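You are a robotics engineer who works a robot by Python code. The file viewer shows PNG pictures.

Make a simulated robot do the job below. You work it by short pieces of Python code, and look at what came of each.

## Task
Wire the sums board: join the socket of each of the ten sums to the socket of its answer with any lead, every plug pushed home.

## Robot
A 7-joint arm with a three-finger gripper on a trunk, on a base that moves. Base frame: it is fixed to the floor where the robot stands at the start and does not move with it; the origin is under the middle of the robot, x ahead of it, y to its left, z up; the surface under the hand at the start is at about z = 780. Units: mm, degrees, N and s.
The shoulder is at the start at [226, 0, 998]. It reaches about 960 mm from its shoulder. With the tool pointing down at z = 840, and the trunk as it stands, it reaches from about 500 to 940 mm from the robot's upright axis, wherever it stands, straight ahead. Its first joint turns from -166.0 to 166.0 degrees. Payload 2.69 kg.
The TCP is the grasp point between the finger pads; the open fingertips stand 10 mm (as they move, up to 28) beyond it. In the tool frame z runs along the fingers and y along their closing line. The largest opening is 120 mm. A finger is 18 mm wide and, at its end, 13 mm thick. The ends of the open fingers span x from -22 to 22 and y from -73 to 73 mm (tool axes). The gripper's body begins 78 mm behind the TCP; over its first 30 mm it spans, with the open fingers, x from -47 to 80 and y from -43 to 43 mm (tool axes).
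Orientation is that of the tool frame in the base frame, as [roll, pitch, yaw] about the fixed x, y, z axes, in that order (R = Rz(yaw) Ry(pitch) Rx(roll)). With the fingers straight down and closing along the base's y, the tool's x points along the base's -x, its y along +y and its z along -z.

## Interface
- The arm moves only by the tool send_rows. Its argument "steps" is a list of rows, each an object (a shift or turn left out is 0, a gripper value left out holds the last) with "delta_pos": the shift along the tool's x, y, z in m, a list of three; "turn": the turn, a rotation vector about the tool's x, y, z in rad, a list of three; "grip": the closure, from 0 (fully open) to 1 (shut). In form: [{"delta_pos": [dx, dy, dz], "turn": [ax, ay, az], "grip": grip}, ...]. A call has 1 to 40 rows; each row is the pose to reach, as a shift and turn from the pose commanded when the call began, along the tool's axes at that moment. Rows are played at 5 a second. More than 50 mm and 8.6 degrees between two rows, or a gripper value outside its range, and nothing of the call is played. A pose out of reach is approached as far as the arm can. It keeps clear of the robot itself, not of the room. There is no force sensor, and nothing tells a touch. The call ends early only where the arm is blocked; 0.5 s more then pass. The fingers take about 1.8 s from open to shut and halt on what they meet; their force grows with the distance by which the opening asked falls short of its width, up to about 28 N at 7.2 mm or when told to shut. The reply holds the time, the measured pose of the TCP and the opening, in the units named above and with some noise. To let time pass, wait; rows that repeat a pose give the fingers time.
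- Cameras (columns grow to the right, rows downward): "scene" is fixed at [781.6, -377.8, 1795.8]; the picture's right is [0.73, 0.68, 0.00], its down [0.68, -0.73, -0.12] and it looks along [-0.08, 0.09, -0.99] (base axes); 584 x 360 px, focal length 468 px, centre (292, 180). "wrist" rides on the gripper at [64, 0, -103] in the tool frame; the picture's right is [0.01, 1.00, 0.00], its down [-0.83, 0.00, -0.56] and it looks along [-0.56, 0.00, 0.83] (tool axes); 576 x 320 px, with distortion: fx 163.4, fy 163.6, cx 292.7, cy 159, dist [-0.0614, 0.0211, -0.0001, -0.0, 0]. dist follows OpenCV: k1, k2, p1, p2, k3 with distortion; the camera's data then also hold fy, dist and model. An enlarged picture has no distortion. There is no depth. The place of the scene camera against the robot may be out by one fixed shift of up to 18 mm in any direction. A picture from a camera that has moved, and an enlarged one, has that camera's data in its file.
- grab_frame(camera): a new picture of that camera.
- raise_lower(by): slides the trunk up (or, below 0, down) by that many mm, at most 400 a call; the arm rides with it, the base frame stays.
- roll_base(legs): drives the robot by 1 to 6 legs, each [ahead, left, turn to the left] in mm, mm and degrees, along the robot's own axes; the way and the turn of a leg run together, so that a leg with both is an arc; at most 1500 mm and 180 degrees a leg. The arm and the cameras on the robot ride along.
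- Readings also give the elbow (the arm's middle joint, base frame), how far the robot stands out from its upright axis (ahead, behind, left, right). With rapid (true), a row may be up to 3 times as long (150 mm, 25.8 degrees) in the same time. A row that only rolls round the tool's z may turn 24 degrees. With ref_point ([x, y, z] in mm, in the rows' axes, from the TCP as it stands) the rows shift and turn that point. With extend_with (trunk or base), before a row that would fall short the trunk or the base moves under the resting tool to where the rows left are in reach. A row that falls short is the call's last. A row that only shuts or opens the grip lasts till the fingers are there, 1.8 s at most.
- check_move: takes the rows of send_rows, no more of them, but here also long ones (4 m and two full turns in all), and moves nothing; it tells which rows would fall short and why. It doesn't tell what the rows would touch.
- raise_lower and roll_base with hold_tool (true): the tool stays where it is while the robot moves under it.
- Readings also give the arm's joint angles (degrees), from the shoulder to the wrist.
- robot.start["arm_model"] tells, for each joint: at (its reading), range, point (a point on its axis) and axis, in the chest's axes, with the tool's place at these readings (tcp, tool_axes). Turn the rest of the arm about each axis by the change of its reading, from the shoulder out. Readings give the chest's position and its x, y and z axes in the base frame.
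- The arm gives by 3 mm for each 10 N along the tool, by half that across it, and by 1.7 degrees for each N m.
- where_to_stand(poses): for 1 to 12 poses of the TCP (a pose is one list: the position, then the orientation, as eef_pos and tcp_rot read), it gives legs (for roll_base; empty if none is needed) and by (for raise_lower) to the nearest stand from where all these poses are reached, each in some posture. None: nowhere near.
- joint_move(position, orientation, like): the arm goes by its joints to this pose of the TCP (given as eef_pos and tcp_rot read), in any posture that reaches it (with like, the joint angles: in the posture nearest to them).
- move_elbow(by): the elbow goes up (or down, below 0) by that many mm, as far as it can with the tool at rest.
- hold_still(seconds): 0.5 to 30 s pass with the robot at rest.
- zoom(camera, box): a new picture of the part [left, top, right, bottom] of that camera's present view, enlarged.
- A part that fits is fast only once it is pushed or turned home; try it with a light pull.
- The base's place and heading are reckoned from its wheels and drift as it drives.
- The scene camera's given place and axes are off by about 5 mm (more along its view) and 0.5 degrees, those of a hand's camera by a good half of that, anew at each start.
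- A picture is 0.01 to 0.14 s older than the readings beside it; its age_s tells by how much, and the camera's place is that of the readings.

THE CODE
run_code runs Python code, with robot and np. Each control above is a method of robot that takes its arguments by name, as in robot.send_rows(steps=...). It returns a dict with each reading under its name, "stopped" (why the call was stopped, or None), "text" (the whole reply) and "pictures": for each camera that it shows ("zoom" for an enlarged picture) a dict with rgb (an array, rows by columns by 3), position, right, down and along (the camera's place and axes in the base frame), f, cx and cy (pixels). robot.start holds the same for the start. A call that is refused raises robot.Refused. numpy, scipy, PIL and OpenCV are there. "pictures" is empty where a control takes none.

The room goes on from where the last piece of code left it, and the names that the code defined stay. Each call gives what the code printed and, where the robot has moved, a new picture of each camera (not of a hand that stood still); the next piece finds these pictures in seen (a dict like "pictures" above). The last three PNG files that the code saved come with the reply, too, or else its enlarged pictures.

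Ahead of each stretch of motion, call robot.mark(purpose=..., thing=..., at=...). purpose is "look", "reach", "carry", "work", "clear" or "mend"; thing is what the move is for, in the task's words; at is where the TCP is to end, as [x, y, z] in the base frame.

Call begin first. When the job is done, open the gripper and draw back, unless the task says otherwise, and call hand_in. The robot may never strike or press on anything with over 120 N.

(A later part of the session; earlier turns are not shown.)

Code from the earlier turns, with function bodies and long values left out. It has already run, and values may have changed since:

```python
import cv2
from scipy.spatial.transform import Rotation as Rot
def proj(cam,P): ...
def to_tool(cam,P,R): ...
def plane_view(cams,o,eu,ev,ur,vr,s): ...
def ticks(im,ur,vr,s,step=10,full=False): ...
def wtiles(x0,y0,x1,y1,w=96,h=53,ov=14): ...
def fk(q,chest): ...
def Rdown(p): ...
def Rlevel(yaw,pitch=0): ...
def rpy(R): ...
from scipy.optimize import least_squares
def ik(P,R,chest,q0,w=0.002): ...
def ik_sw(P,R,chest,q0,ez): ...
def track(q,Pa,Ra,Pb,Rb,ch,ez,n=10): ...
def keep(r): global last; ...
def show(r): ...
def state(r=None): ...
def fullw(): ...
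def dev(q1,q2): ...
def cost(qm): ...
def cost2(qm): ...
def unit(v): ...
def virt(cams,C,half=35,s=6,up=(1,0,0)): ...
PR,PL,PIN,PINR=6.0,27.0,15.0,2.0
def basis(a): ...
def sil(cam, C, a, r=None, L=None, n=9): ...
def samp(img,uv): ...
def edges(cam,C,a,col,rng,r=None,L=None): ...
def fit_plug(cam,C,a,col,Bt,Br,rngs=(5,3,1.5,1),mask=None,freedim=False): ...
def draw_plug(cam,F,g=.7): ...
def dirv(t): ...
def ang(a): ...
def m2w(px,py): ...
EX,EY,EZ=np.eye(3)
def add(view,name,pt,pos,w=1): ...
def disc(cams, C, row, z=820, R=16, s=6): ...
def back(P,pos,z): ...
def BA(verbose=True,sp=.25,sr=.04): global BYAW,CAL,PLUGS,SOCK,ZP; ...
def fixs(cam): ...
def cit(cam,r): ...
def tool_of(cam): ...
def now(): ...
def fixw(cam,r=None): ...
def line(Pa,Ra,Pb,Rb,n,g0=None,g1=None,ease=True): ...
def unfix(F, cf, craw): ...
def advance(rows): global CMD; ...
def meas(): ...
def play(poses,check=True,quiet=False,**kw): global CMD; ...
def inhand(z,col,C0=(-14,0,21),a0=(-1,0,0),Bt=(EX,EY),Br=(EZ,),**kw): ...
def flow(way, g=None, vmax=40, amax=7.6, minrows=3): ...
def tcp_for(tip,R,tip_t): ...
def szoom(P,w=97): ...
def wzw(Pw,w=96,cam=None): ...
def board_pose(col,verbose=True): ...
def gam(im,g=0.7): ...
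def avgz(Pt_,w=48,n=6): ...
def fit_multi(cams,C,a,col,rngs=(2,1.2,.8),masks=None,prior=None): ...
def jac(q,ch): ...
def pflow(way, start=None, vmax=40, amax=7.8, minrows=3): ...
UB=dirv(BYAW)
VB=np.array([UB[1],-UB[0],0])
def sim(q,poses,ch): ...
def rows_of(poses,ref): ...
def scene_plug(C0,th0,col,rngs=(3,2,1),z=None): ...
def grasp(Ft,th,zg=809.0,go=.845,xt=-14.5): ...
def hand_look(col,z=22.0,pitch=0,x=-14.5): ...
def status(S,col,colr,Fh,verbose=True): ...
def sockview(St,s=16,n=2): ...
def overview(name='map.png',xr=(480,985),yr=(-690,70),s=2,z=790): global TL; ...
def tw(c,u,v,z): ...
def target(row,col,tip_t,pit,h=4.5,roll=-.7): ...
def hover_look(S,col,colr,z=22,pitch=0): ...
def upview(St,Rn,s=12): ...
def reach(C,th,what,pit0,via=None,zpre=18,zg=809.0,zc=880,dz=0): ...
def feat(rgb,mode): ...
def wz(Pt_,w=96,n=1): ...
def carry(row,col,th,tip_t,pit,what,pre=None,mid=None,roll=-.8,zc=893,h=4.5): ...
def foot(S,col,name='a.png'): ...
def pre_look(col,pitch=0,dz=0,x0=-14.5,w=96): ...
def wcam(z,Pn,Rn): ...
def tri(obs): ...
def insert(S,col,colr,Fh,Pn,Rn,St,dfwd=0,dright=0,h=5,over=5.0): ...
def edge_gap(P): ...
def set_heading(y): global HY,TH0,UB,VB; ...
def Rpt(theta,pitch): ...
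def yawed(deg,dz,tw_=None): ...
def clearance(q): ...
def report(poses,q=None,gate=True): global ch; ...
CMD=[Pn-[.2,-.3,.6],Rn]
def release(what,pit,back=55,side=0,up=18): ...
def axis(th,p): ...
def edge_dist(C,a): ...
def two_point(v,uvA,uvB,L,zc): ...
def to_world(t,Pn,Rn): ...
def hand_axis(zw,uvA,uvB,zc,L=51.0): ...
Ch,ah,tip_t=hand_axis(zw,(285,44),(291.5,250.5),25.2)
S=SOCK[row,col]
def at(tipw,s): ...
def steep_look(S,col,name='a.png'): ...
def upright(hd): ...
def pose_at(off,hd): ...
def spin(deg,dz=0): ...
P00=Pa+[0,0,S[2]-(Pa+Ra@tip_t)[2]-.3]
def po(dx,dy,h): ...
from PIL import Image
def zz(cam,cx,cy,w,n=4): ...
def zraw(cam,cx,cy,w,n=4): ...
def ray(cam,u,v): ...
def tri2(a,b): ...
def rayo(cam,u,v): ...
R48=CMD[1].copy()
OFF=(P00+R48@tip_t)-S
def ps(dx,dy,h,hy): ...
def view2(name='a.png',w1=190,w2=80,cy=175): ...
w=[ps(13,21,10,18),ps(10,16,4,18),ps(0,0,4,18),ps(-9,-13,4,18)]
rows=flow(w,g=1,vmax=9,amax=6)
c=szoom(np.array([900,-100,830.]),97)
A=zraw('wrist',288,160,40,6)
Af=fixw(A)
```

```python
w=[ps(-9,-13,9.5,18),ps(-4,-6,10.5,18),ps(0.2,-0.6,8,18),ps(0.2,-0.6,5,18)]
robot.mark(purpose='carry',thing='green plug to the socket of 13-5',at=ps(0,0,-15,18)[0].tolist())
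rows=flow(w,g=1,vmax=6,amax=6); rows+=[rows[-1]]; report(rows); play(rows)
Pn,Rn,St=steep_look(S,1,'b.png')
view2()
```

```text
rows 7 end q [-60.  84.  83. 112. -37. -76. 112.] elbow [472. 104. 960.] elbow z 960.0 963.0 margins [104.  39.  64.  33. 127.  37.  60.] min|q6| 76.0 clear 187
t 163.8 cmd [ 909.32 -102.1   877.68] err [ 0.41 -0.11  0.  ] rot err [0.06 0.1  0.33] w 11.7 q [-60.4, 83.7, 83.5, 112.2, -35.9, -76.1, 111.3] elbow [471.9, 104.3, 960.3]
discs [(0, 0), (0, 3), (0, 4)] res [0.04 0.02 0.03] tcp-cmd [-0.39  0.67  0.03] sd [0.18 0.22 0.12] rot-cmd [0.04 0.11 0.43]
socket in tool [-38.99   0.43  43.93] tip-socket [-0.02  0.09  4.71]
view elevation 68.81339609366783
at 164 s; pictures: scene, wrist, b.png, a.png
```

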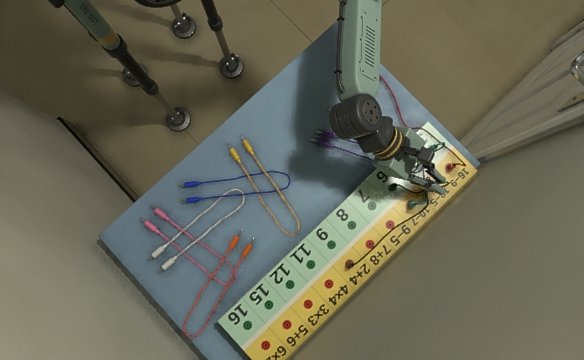

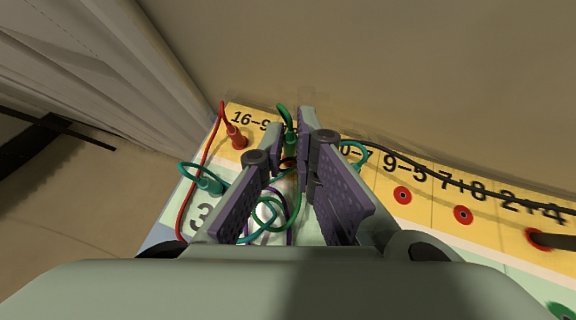

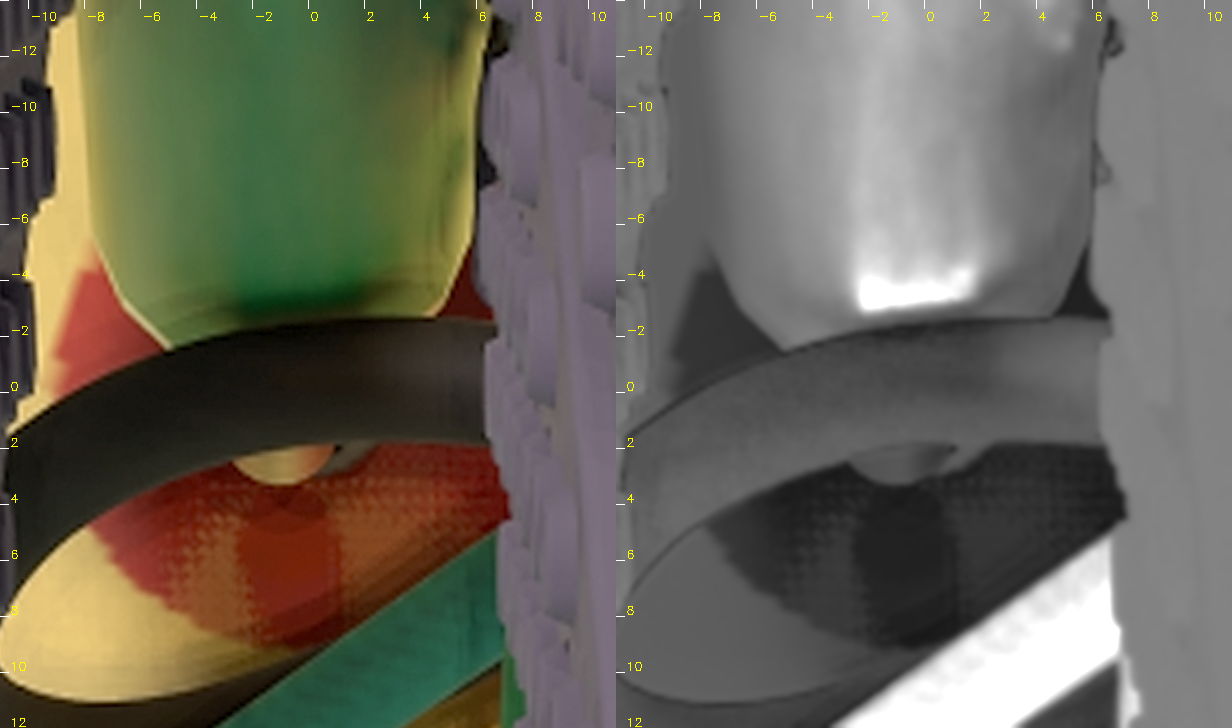

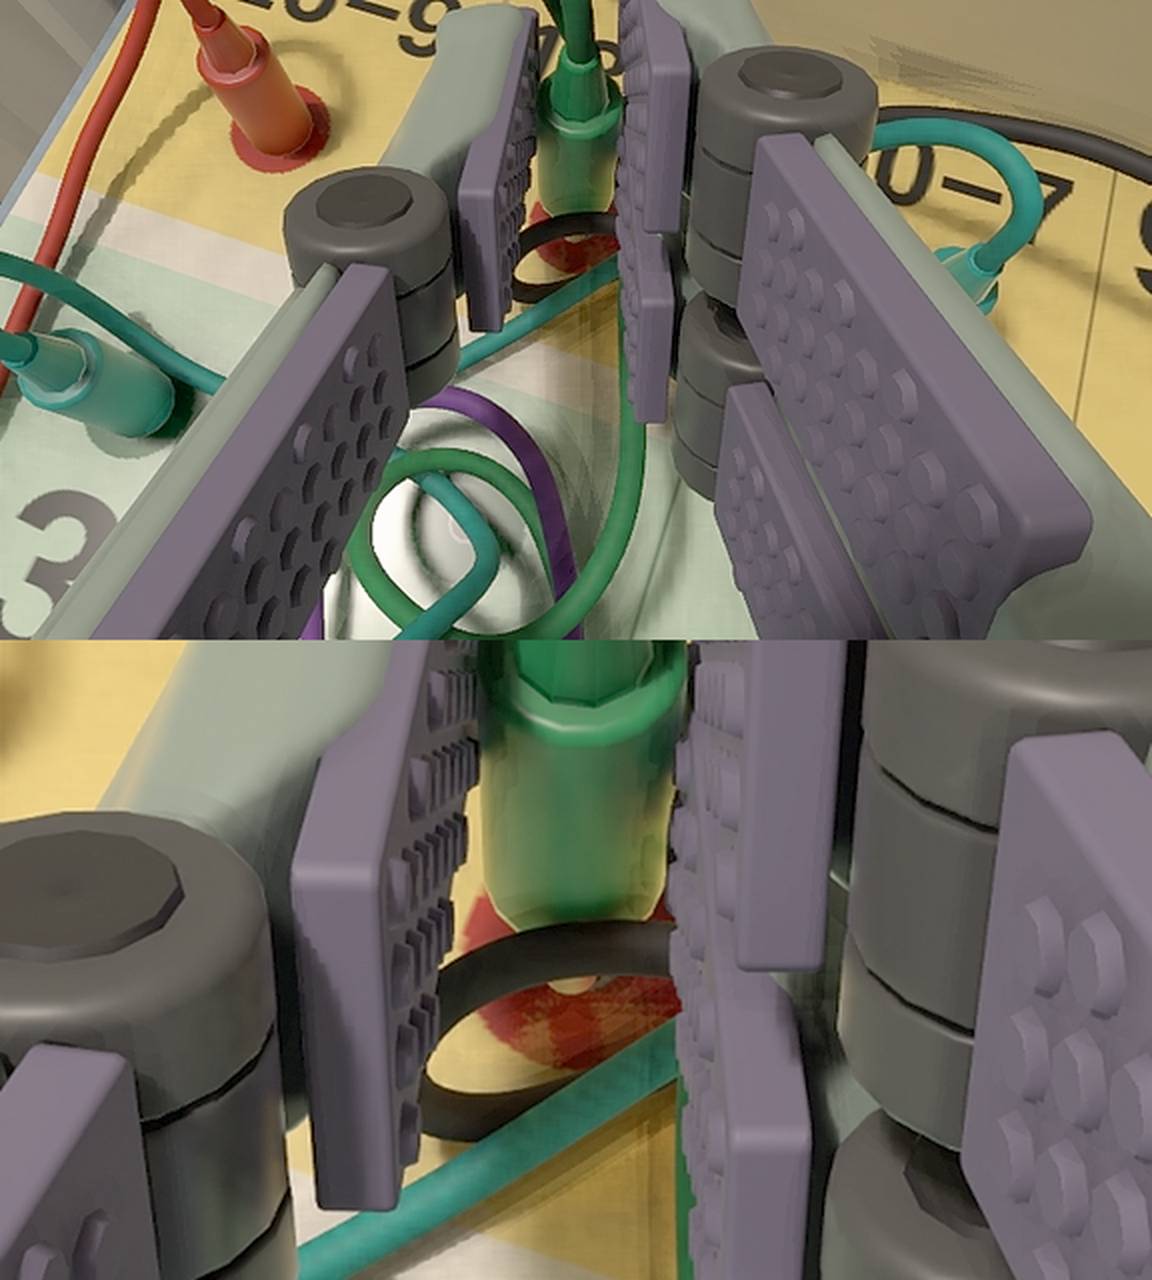

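```python
def toolcam(z):
    P,R=tool_of(z); return to_tool(fixw(z),P,R)
At=toolcam(A)
N=avgz([-15,0,26],64,6)
def outline(ct,C,a,im,s,colr=(255,255,0)):
    a=unit(a); u=unit(np.cross(a,EY)); v=np.cross(a,u); t=np.linspace(0,2*np.pi,60)
    for d,r in ((-13,6),(13,6),(26,2),(-23,2.6)):
        pts=C+a*d+r*(np.outer(np.cos(t),u)+np.outer(np.sin(t),v))
        uv=proj(ct,pts)[0]*s
        for p in uv: cv2.circle(im,(int(p[0]),int(p[1])),1,colr,-1)
    return im
i1=outline(At,Ch,ah,cv2.resize(gam(At['rgb']),None,fx=2,fy=2),2); i2=outline(N,Ch,ah,cv2.resize(gam(N['rgb']),None,fx=2,fy=2),2)
Image.fromarray(np.vstack([i1,i2])).save('a.png'); print(Ch,ah)
```

```text
[-12.17   0.21  25.2 ] [-0.82  0.    0.57]
at 164 s; pictures: a.png
```

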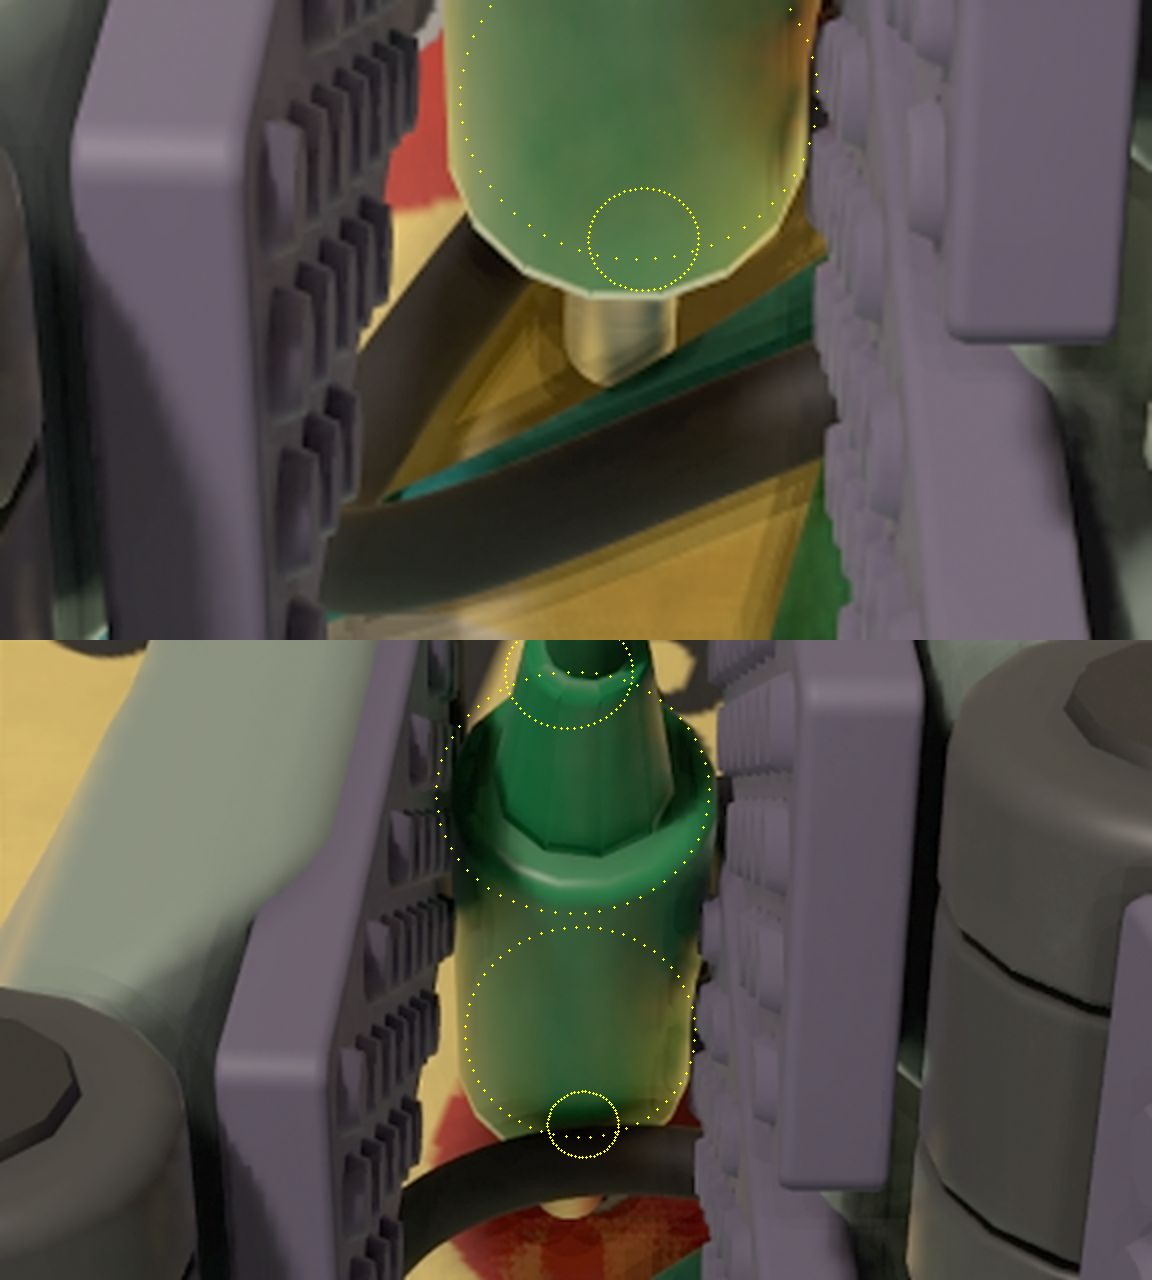

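```python
def ring(ct,C,a,d,r):
    u=unit(np.cross(a,EY)); v=np.cross(a,u); t=np.linspace(0,2*np.pi,240)
    uv=proj(ct,C+a*d+r*(np.outer(np.cos(t),u)+np.outer(np.sin(t),v)))[0]*2
    return uv[:,0].min(),uv[:,0].max(),uv[:,1].max()
def ball(ct,C,a):
    uv,z=proj(ct,C+a*(13+PIN-2)); return uv[0]*2,uv[1]*2+2*2*ct['f']/z
def adir(p,y): return unit([-np.cos(np.radians(p)),np.sin(np.radians(y)),np.sin(np.radians(p))])
piv=Ch-ah*8
def f(x):
    C=x[:3]; a=adir(x[3],x[4]); s=ring(At,C,a,12.7,5.9); b=ball(At,C,a); t=ring(N,C,a,-12.6,5.9); b2=ball(N,C,a)
    return np.r_[((s[0]+s[1])/2-628.5)/2,(s[2]-298)/3,(b[0]-620)/2,(b[1]-387)/3,((t[0]+t[1])/2-584)/2,(t[2]-260)/3,(b2[0]-569)/2,(b2[1]-578)/2,((C-a*8)-piv)[[0,2]]/1.0]
s=least_squares(f,np.r_[Ch,30,0]); print(s.x,s.fun.round(1),PIN)
Ch2=s.x[:3]; ah2=adir(*s.x[3:]); tip2=Ch2+ah2*(13+PIN)
print('tip',tip2,'world',Pn+Rn@tip2-S,'axis world',Rn@ah2,'fwd',(Rn@ah2)@UB,'right',(Rn@ah2)@VB)
i1=outline(At,Ch2,ah2,cv2.resize(gam(At['rgb']),None,fx=2,fy=2),2); i2=outline(N,Ch2,ah2,cv2.resize(gam(N['rgb']),None,fx=2,fy=2),2)
Image.fromarray(np.vstack([i1,i2])).save('a.png')
```

```text
[-12.8    0.29  24.91  28.73  -1.66] [-0.4  1.8  0.4 -1.   0.2 -1.  -0.2 -0.2 -0.2  0.5] 15.0
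tip [-37.34  -0.52  38.37] world [-3.73 -0.03  4.54] axis world [-0.11  0.   -0.99] fwd -0.10982087551404797 right -0.03305511637425229
at 164 s; pictures: a.png
```

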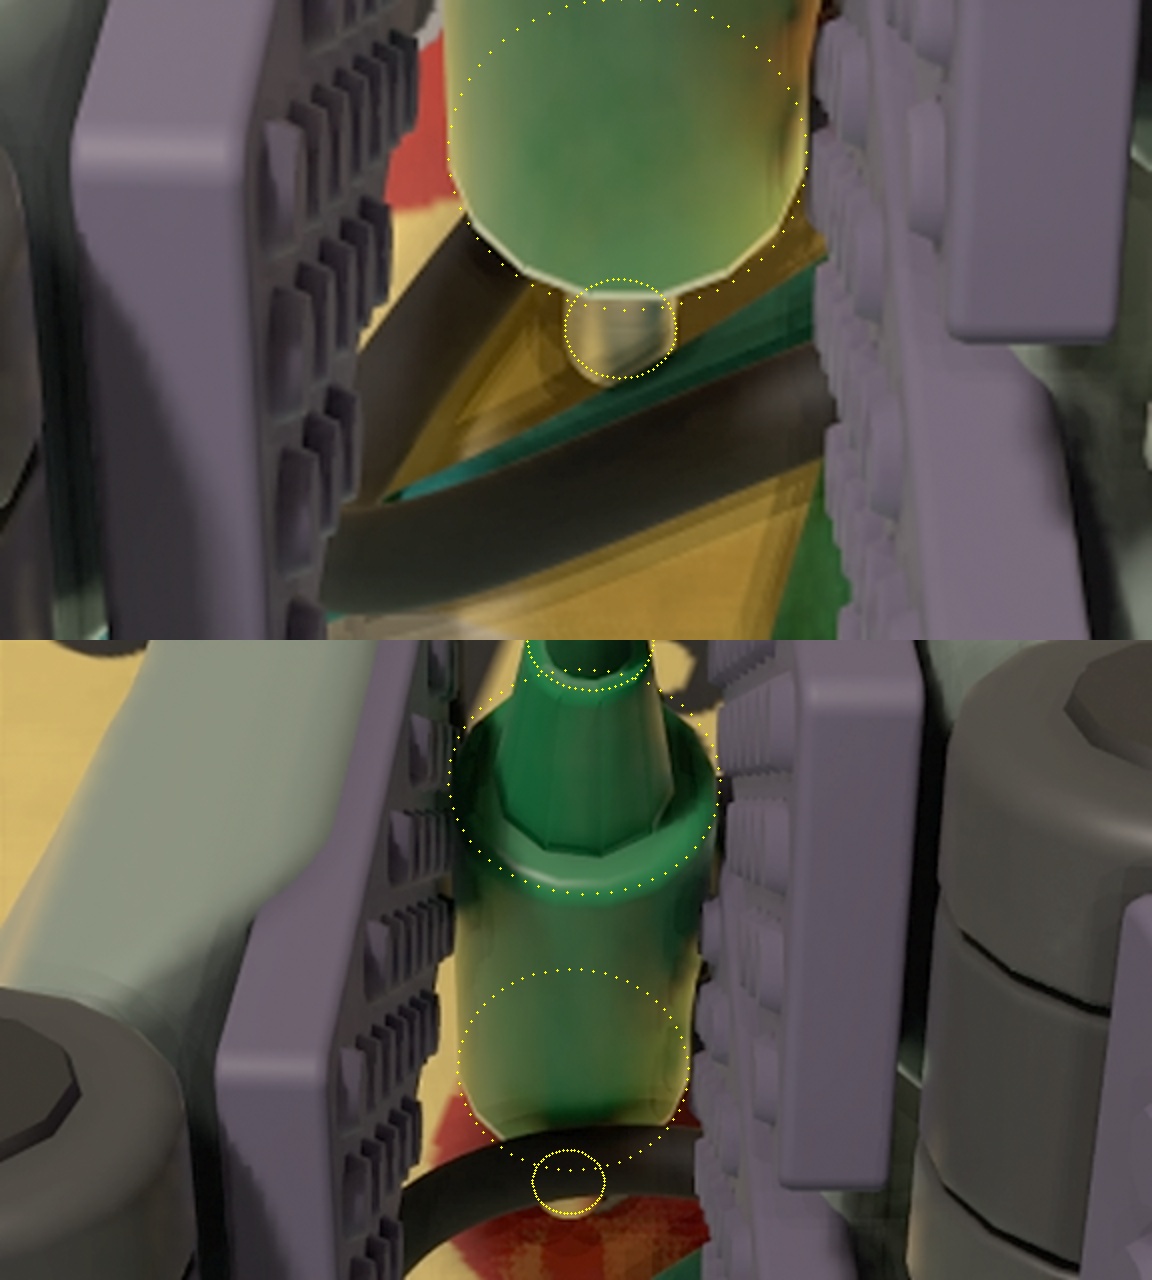

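```python
Ch,ah,tip_t=Ch2,ah2,tip2
aw=Rn@ah; ax=np.cross(aw,[0,0,-1.]); Q=Rot.from_euler('z',-7,degrees=True).as_matrix()@Rot.from_rotvec(unit(ax)*np.arcsin(np.linalg.norm(ax))).as_matrix()
tipc=CMD[0]+CMD[1]@tip_t+UB*3.4+VB*0.9+[0,0,-.3]
Rv=Q@CMD[1]; Pv=tipc-Rv@tip_t
rows=line(CMD[0],CMD[1],Pv,Rv,4,1,1); rows+=[rows[-1]]; report(rows); play(rows)
set_heading(11)
Pn,Rn,St=steep_look(S,1,'b.png'); print(Rn@ah)
view2()
```

```text
rows 5 end q [-66.  80.  85. 116. -30. -65. 114.] elbow [439. 121. 940.] elbow z 940.0 958.0 margins [ 98.  41.  62.  31. 129.  41.  58.] min|q6| 65.0 clear 172
t 164.9 cmd [906.62 -99.97 875.95] err [-0.09 -0.56  0.06] rot err [ 0.27 -0.29 -0.06] w 11.7 q [-66.5, 80.2, 85.5, 116.3, -30.0, -65.0, 114.2] elbow [439.4, 121.4, 941.8]
discs [(0, 3), (0, 4)] res [0.06 0.04] tcp-cmd [-0.95  0.22 -0.33] sd [0.26 0.3  0.38] rot-cmd [ 0.25 -0.25 -0.02]
socket in tool [-40.61  -0.95  40.66] tip-socket [-0.42 -0.38  3.97]
view elevation 63.22394036293819
[ 0.01  0.   -1.  ]
at 172 s; pictures: scene, wrist, b.png, a.png
```

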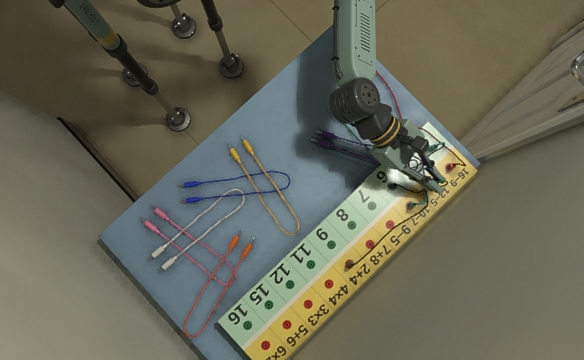

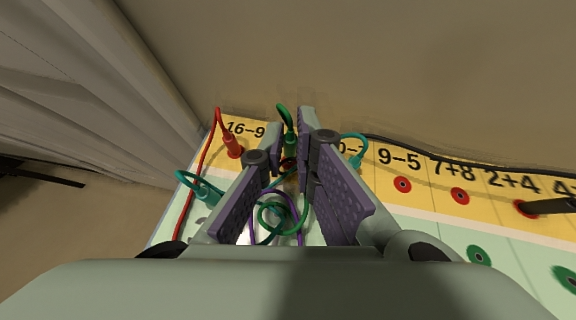

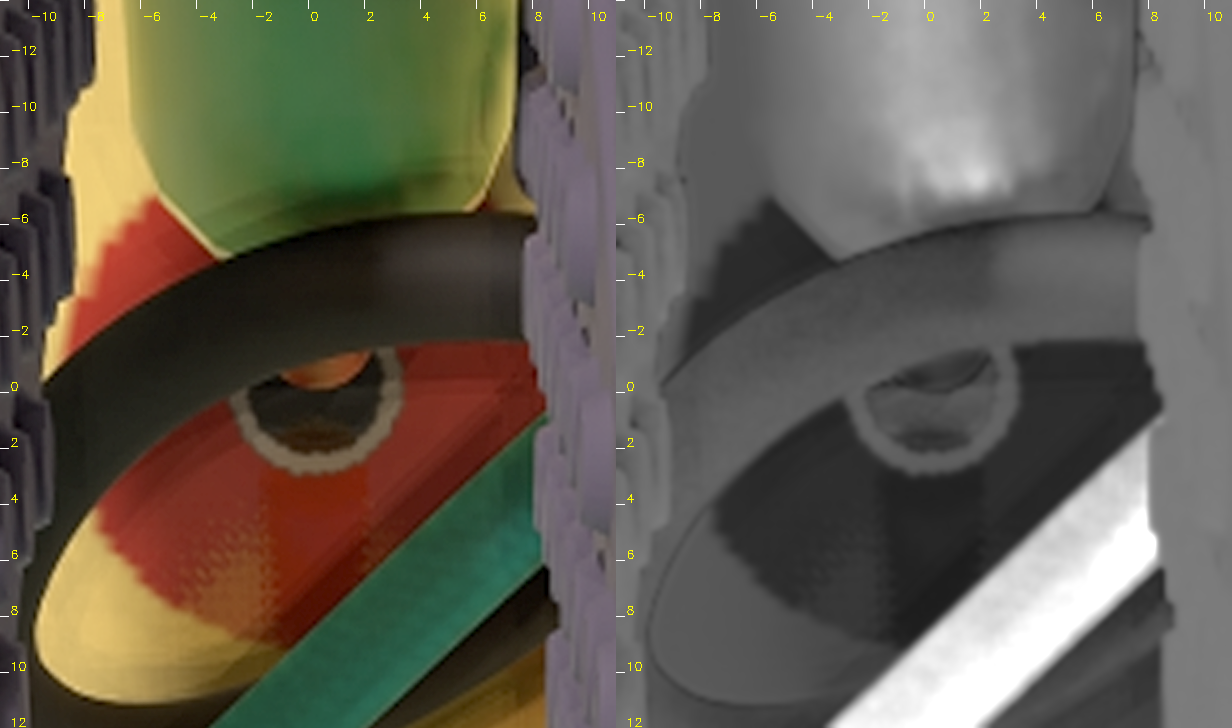

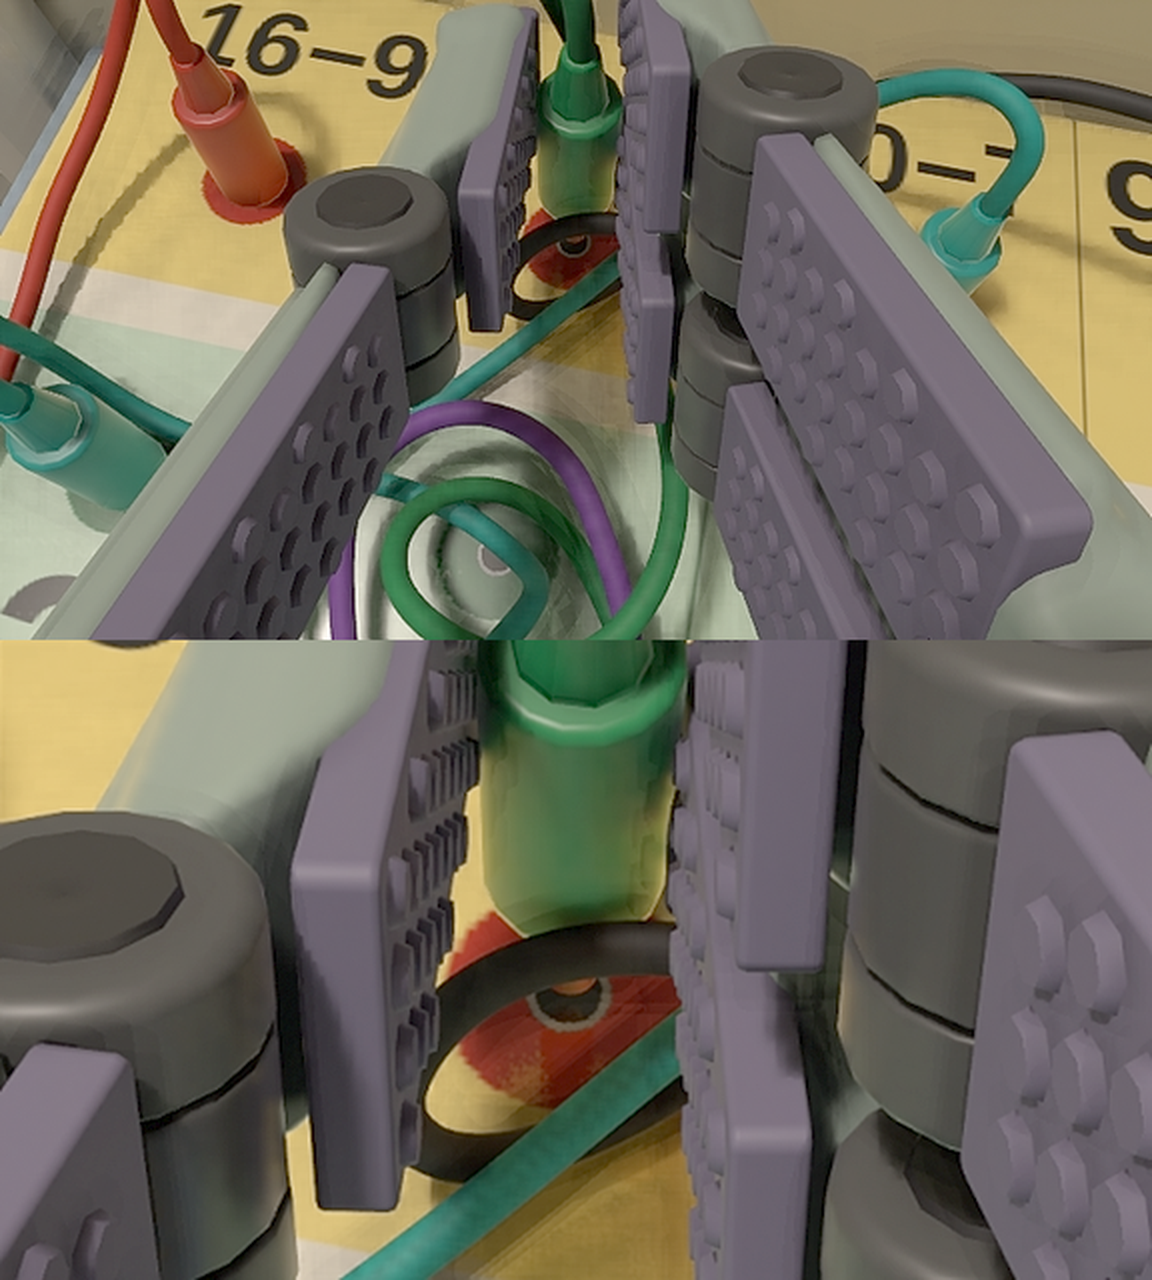

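```python
Pa,Ra=CMD[0].copy(),CMD[1].copy(); Bp=Pa+UB*.6-VB*.2; h=3.8
robot.mark(purpose='work',thing='push the green plug home in the socket of 13-5',at=(Bp-[0,0,18.8]).tolist())
rows=[(Bp-[0,0,z],Ra,1) for z in (1,2.2,3.4,5,8.5)]
play(rows)
Pn,Rn,St=steep_look(S,1,'b.png')
```

```text
t 173.3 cmd [907.19 -99.69 867.45] err [ 0.04 -0.96 -0.05] rot err [ 0.21 -0.19  0.09] w 11.7 q [-66.5, 79.6, 86.2, 116.0, -28.9, -64.6, 113.9] elbow [438.2, 122.2, 936.5]
discs [(0, 3), (0, 4)] res [0.06 0.06] tcp-cmd [-0.68 -0.12  0.25] sd [0.26 0.3  0.37] rot-cmd [ 0.21 -0.18  0.05]
socket in tool [-33.97  -0.93  36.22] tip-socket [ 0.35 -0.47 -3.97]
view elevation 62.275036616495484
at 173 s; pictures: scene, wrist, b.png
```

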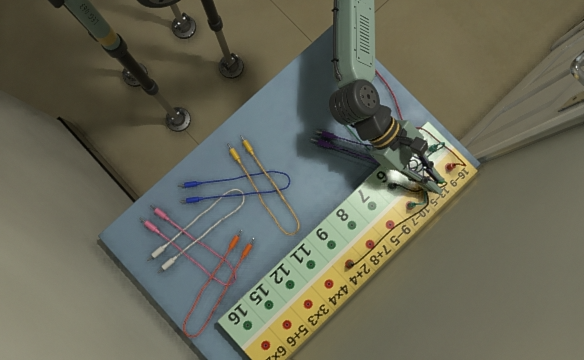

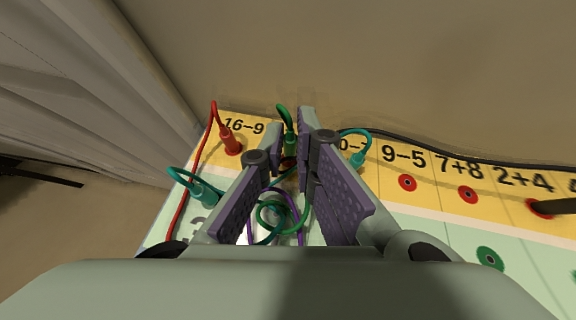

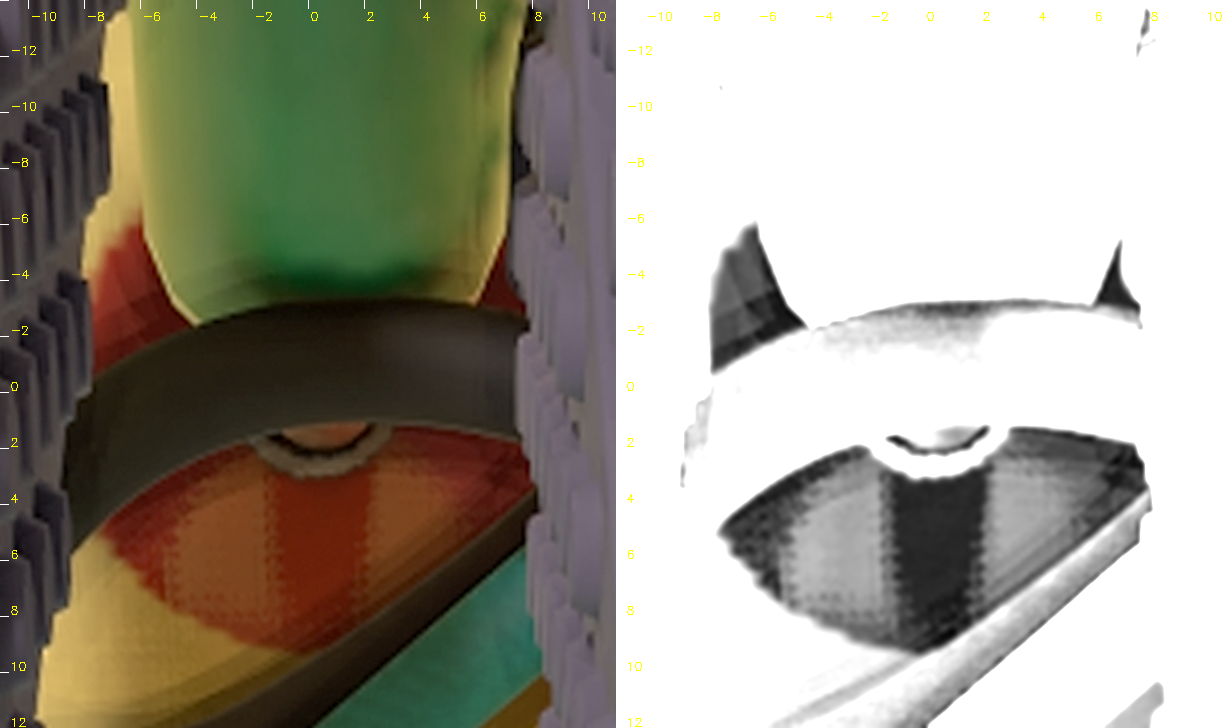

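```python
play(line(CMD[0],Ra,Bp-[0,0,19.2+4.5],Ra,5,1,1))
Pn,Rn,St=steep_look(S,1,'b.png')
N=avgz([-15,0,26],64,4); Image.fromarray(outline(N,Ch,ah,cv2.resize(gam(N['rgb']),None,fx=2,fy=2),2)).save('a.png')
```

```text
t 174.5 cmd [907.19 -99.69 852.25] err [-0.36  0.02  6.45] rot err [ 0.28 -0.84  0.01] w 11.7 q [-66.8, 78.4, 87.3, 116.0, -26.9, -63.7, 113.5] elbow [435.5, 117.6, 927.6]
discs [(0, 3), (0, 4)] res [0.07 0.09] tcp-cmd [-1.1   0.06  7.28] sd [0.28 0.33 0.44] rot-cmd [ 0.24 -0.84 -0.02]
socket in tool [-26.99  -0.54  32.38] tip-socket [  0.52  -0.28 -11.95]
view elevation 60.265220696132246
at 175 s; pictures: scene, wrist, b.png, a.png
```

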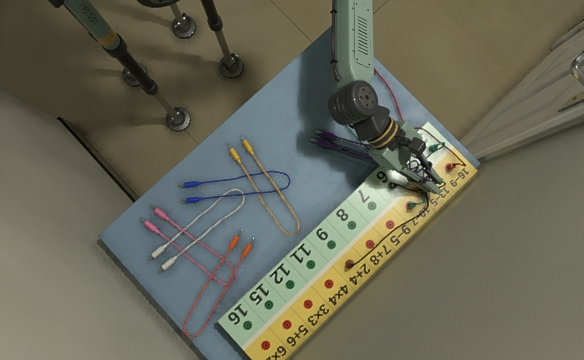

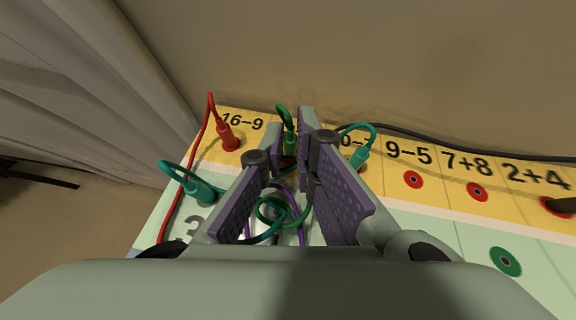

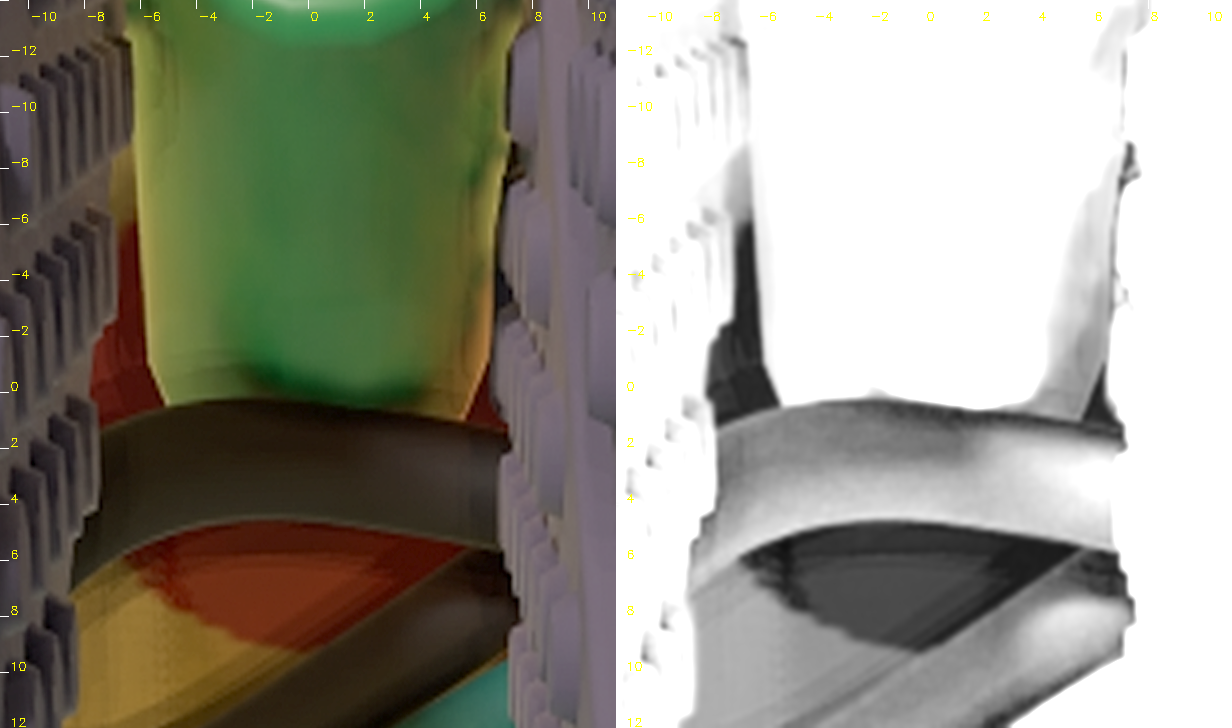

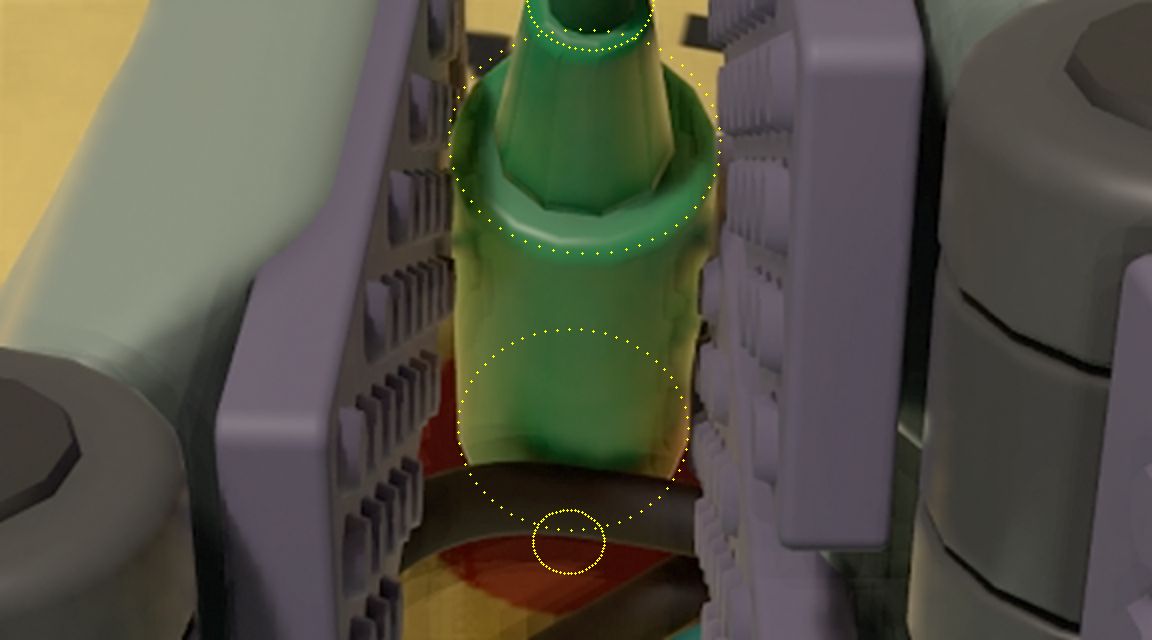

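```python
P0=CMD[0]+[0,0,7.2]
robot.mark(purpose='mend',thing='green plug: grip it higher to press it home',at=(P0+[0,0,4.5]).tolist())
play([(CMD[0]+[0,0,4],Ra,1),(P0,Ra,1),(P0,Ra,.84),(P0+[0,0,2.5],Ra,.84),(P0+[0,0,4.5],Ra,.84),(P0+[0,0,4.5],Ra,.84)])
Pn,Rn,St=steep_look(S,1,'b.png')
view2(w1=120,w2=60,cy=160)
c=szoom(S+[0,0,10],60)
Image.fromarray(gam(c['rgb'])).resize((1168,720),Image.LANCZOS).save('c.png')
```

```text
t 176.2 cmd [907.19 -99.69 863.95] err [-0.16  0.33  0.48] rot err [-0.09  0.03 -0.07] w 18.5 q [-66.6, 79.3, 86.4, 115.8, -29.1, -64.1, 114.0] elbow [439.3, 122.0, 933.3]
discs [(0, 3), (0, 4), (0, 5)] res [0.05 0.01 0.05] tcp-cmd [-0.17  0.55  0.46] sd [0.24 0.21 0.33] rot-cmd [-0.13  0.03 -0.02]
socket in tool [-31.23  -0.49  34.28] tip-socket [ 0.68 -0.11 -7.32]
view elevation 62.09308302741361
at 176 s; pictures: scene, wrist, b.png, a.png, c.png
```

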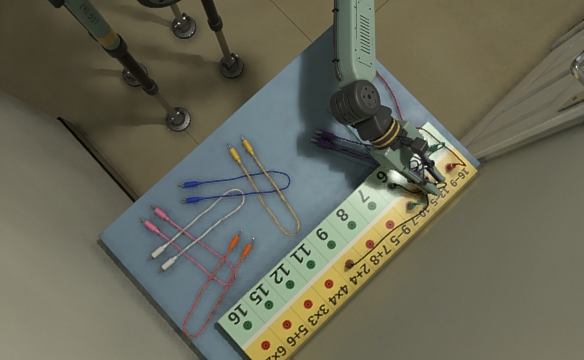

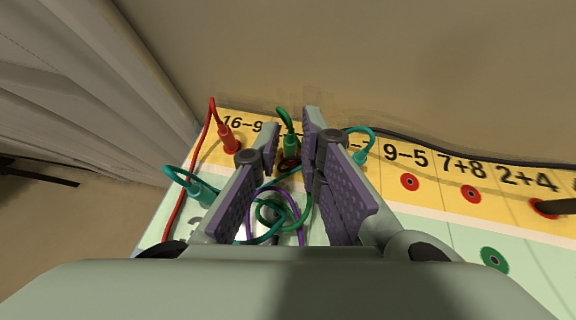

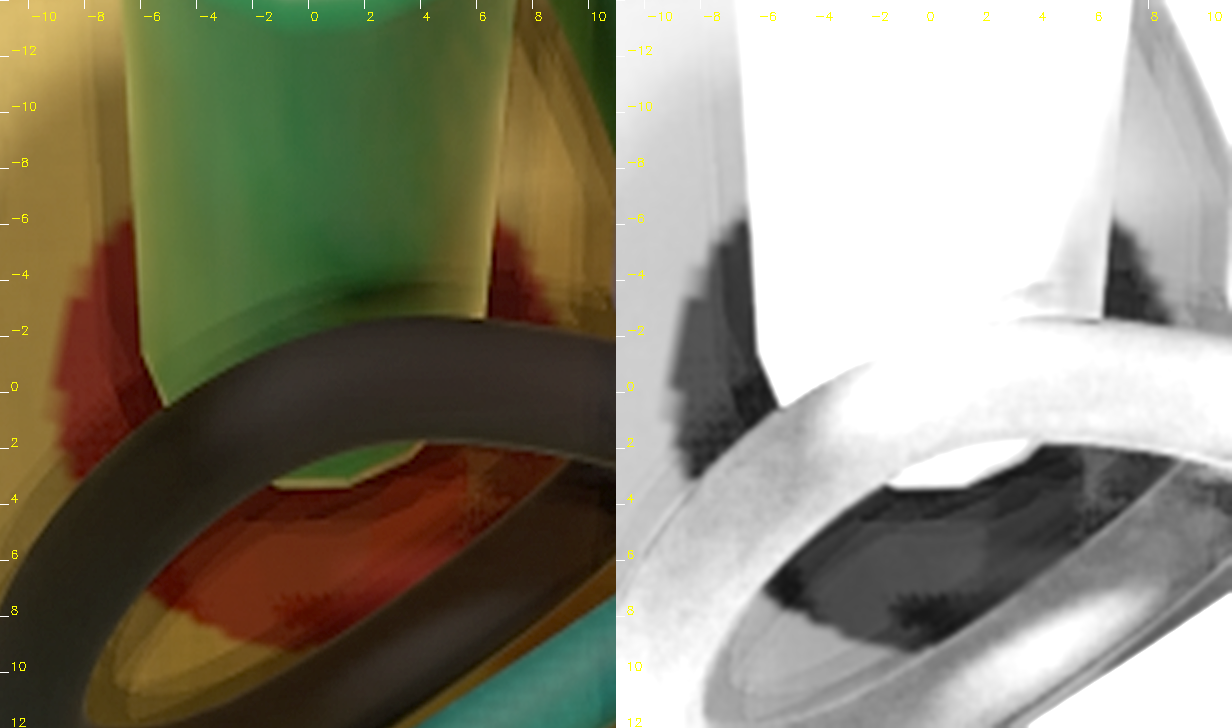

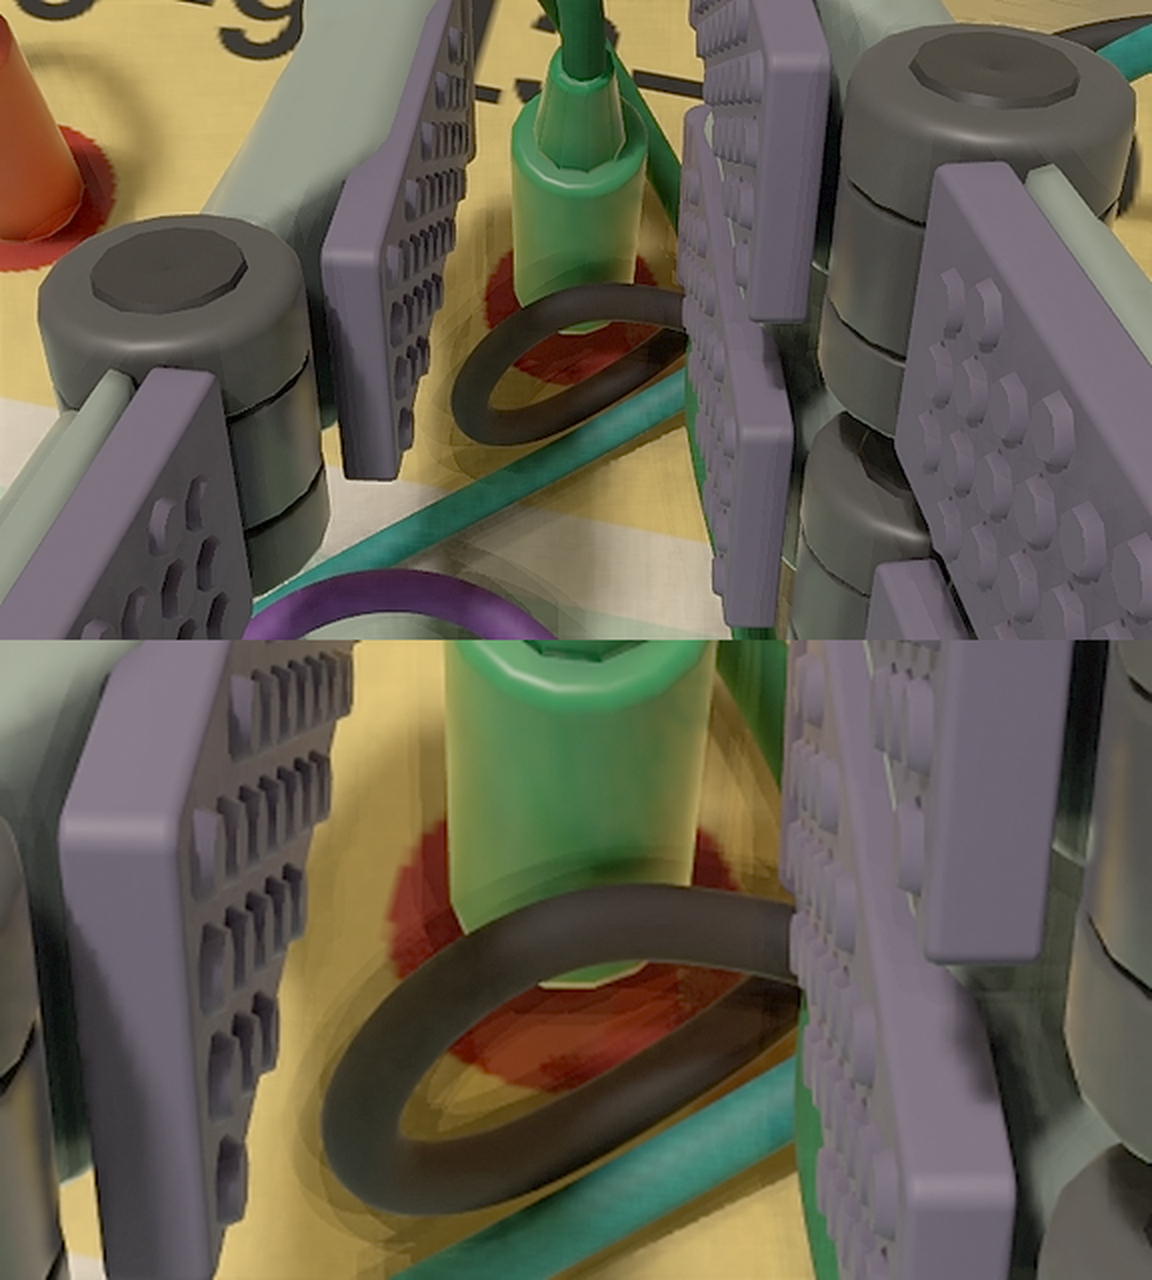

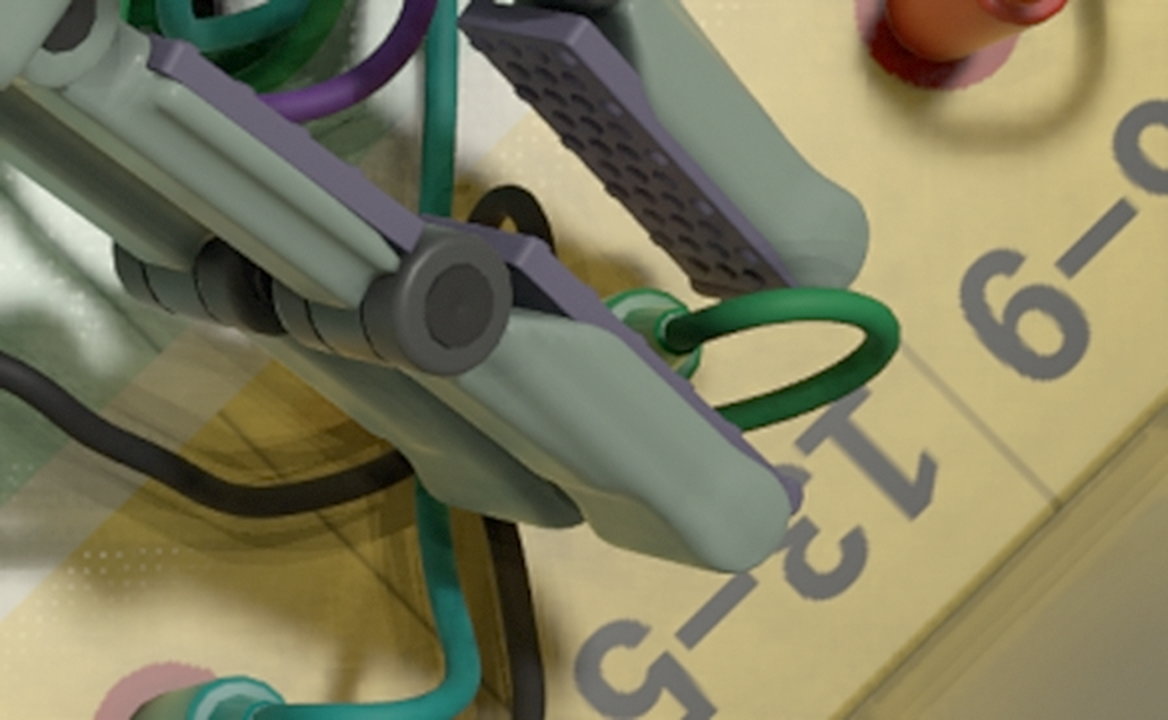

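```python
P1=CMD[0]+[0,0,2.5]
robot.mark(purpose='work',thing='push the green plug home in the socket of 13-5',at=(P1-[0,0,4.6]).tolist())
play([(P1,Ra,.84),(P1,Ra,1)])
play(line(P1,Ra,P1-[0,0,4.6+4.8],Ra,4,1,1))
Pn,Rn,St=steep_look(S,1,'b.png')
view2(w1=120,w2=60,cy=160)
```

```text
t 177.1 cmd [907.19 -99.69 866.45] err [ 0.84  0.18 -0.05] rot err [-0.2  -0.02 -0.08] w 12.0 q [-66.6, 79.4, 86.2, 115.8, -29.4, -64.1, 114.0] elbow [438.0, 122.4, 933.4]
t 178.3 cmd [907.19 -99.69 857.05] err [-0.15 -0.09  5.34] rot err [-0.2  -0.58 -0.01] w 12.0 q [-66.8, 78.7, 86.8, 115.9, -28.0, -63.7, 113.7] elbow [437.9, 122.2, 929.3]
discs [(0, 3), (0, 4)] res [0.07 0.08] tcp-cmd [-0.31  0.15  5.08] sd [0.27 0.32 0.42] rot-cmd [-0.24 -0.58 -0.04]
socket in tool [-29.46  -0.94  33.04] tip-socket [ 1.09 -0.61 -9.44]
view elevation 61.211315348118774
at 178 s; pictures: scene, wrist, b.png, a.png
```

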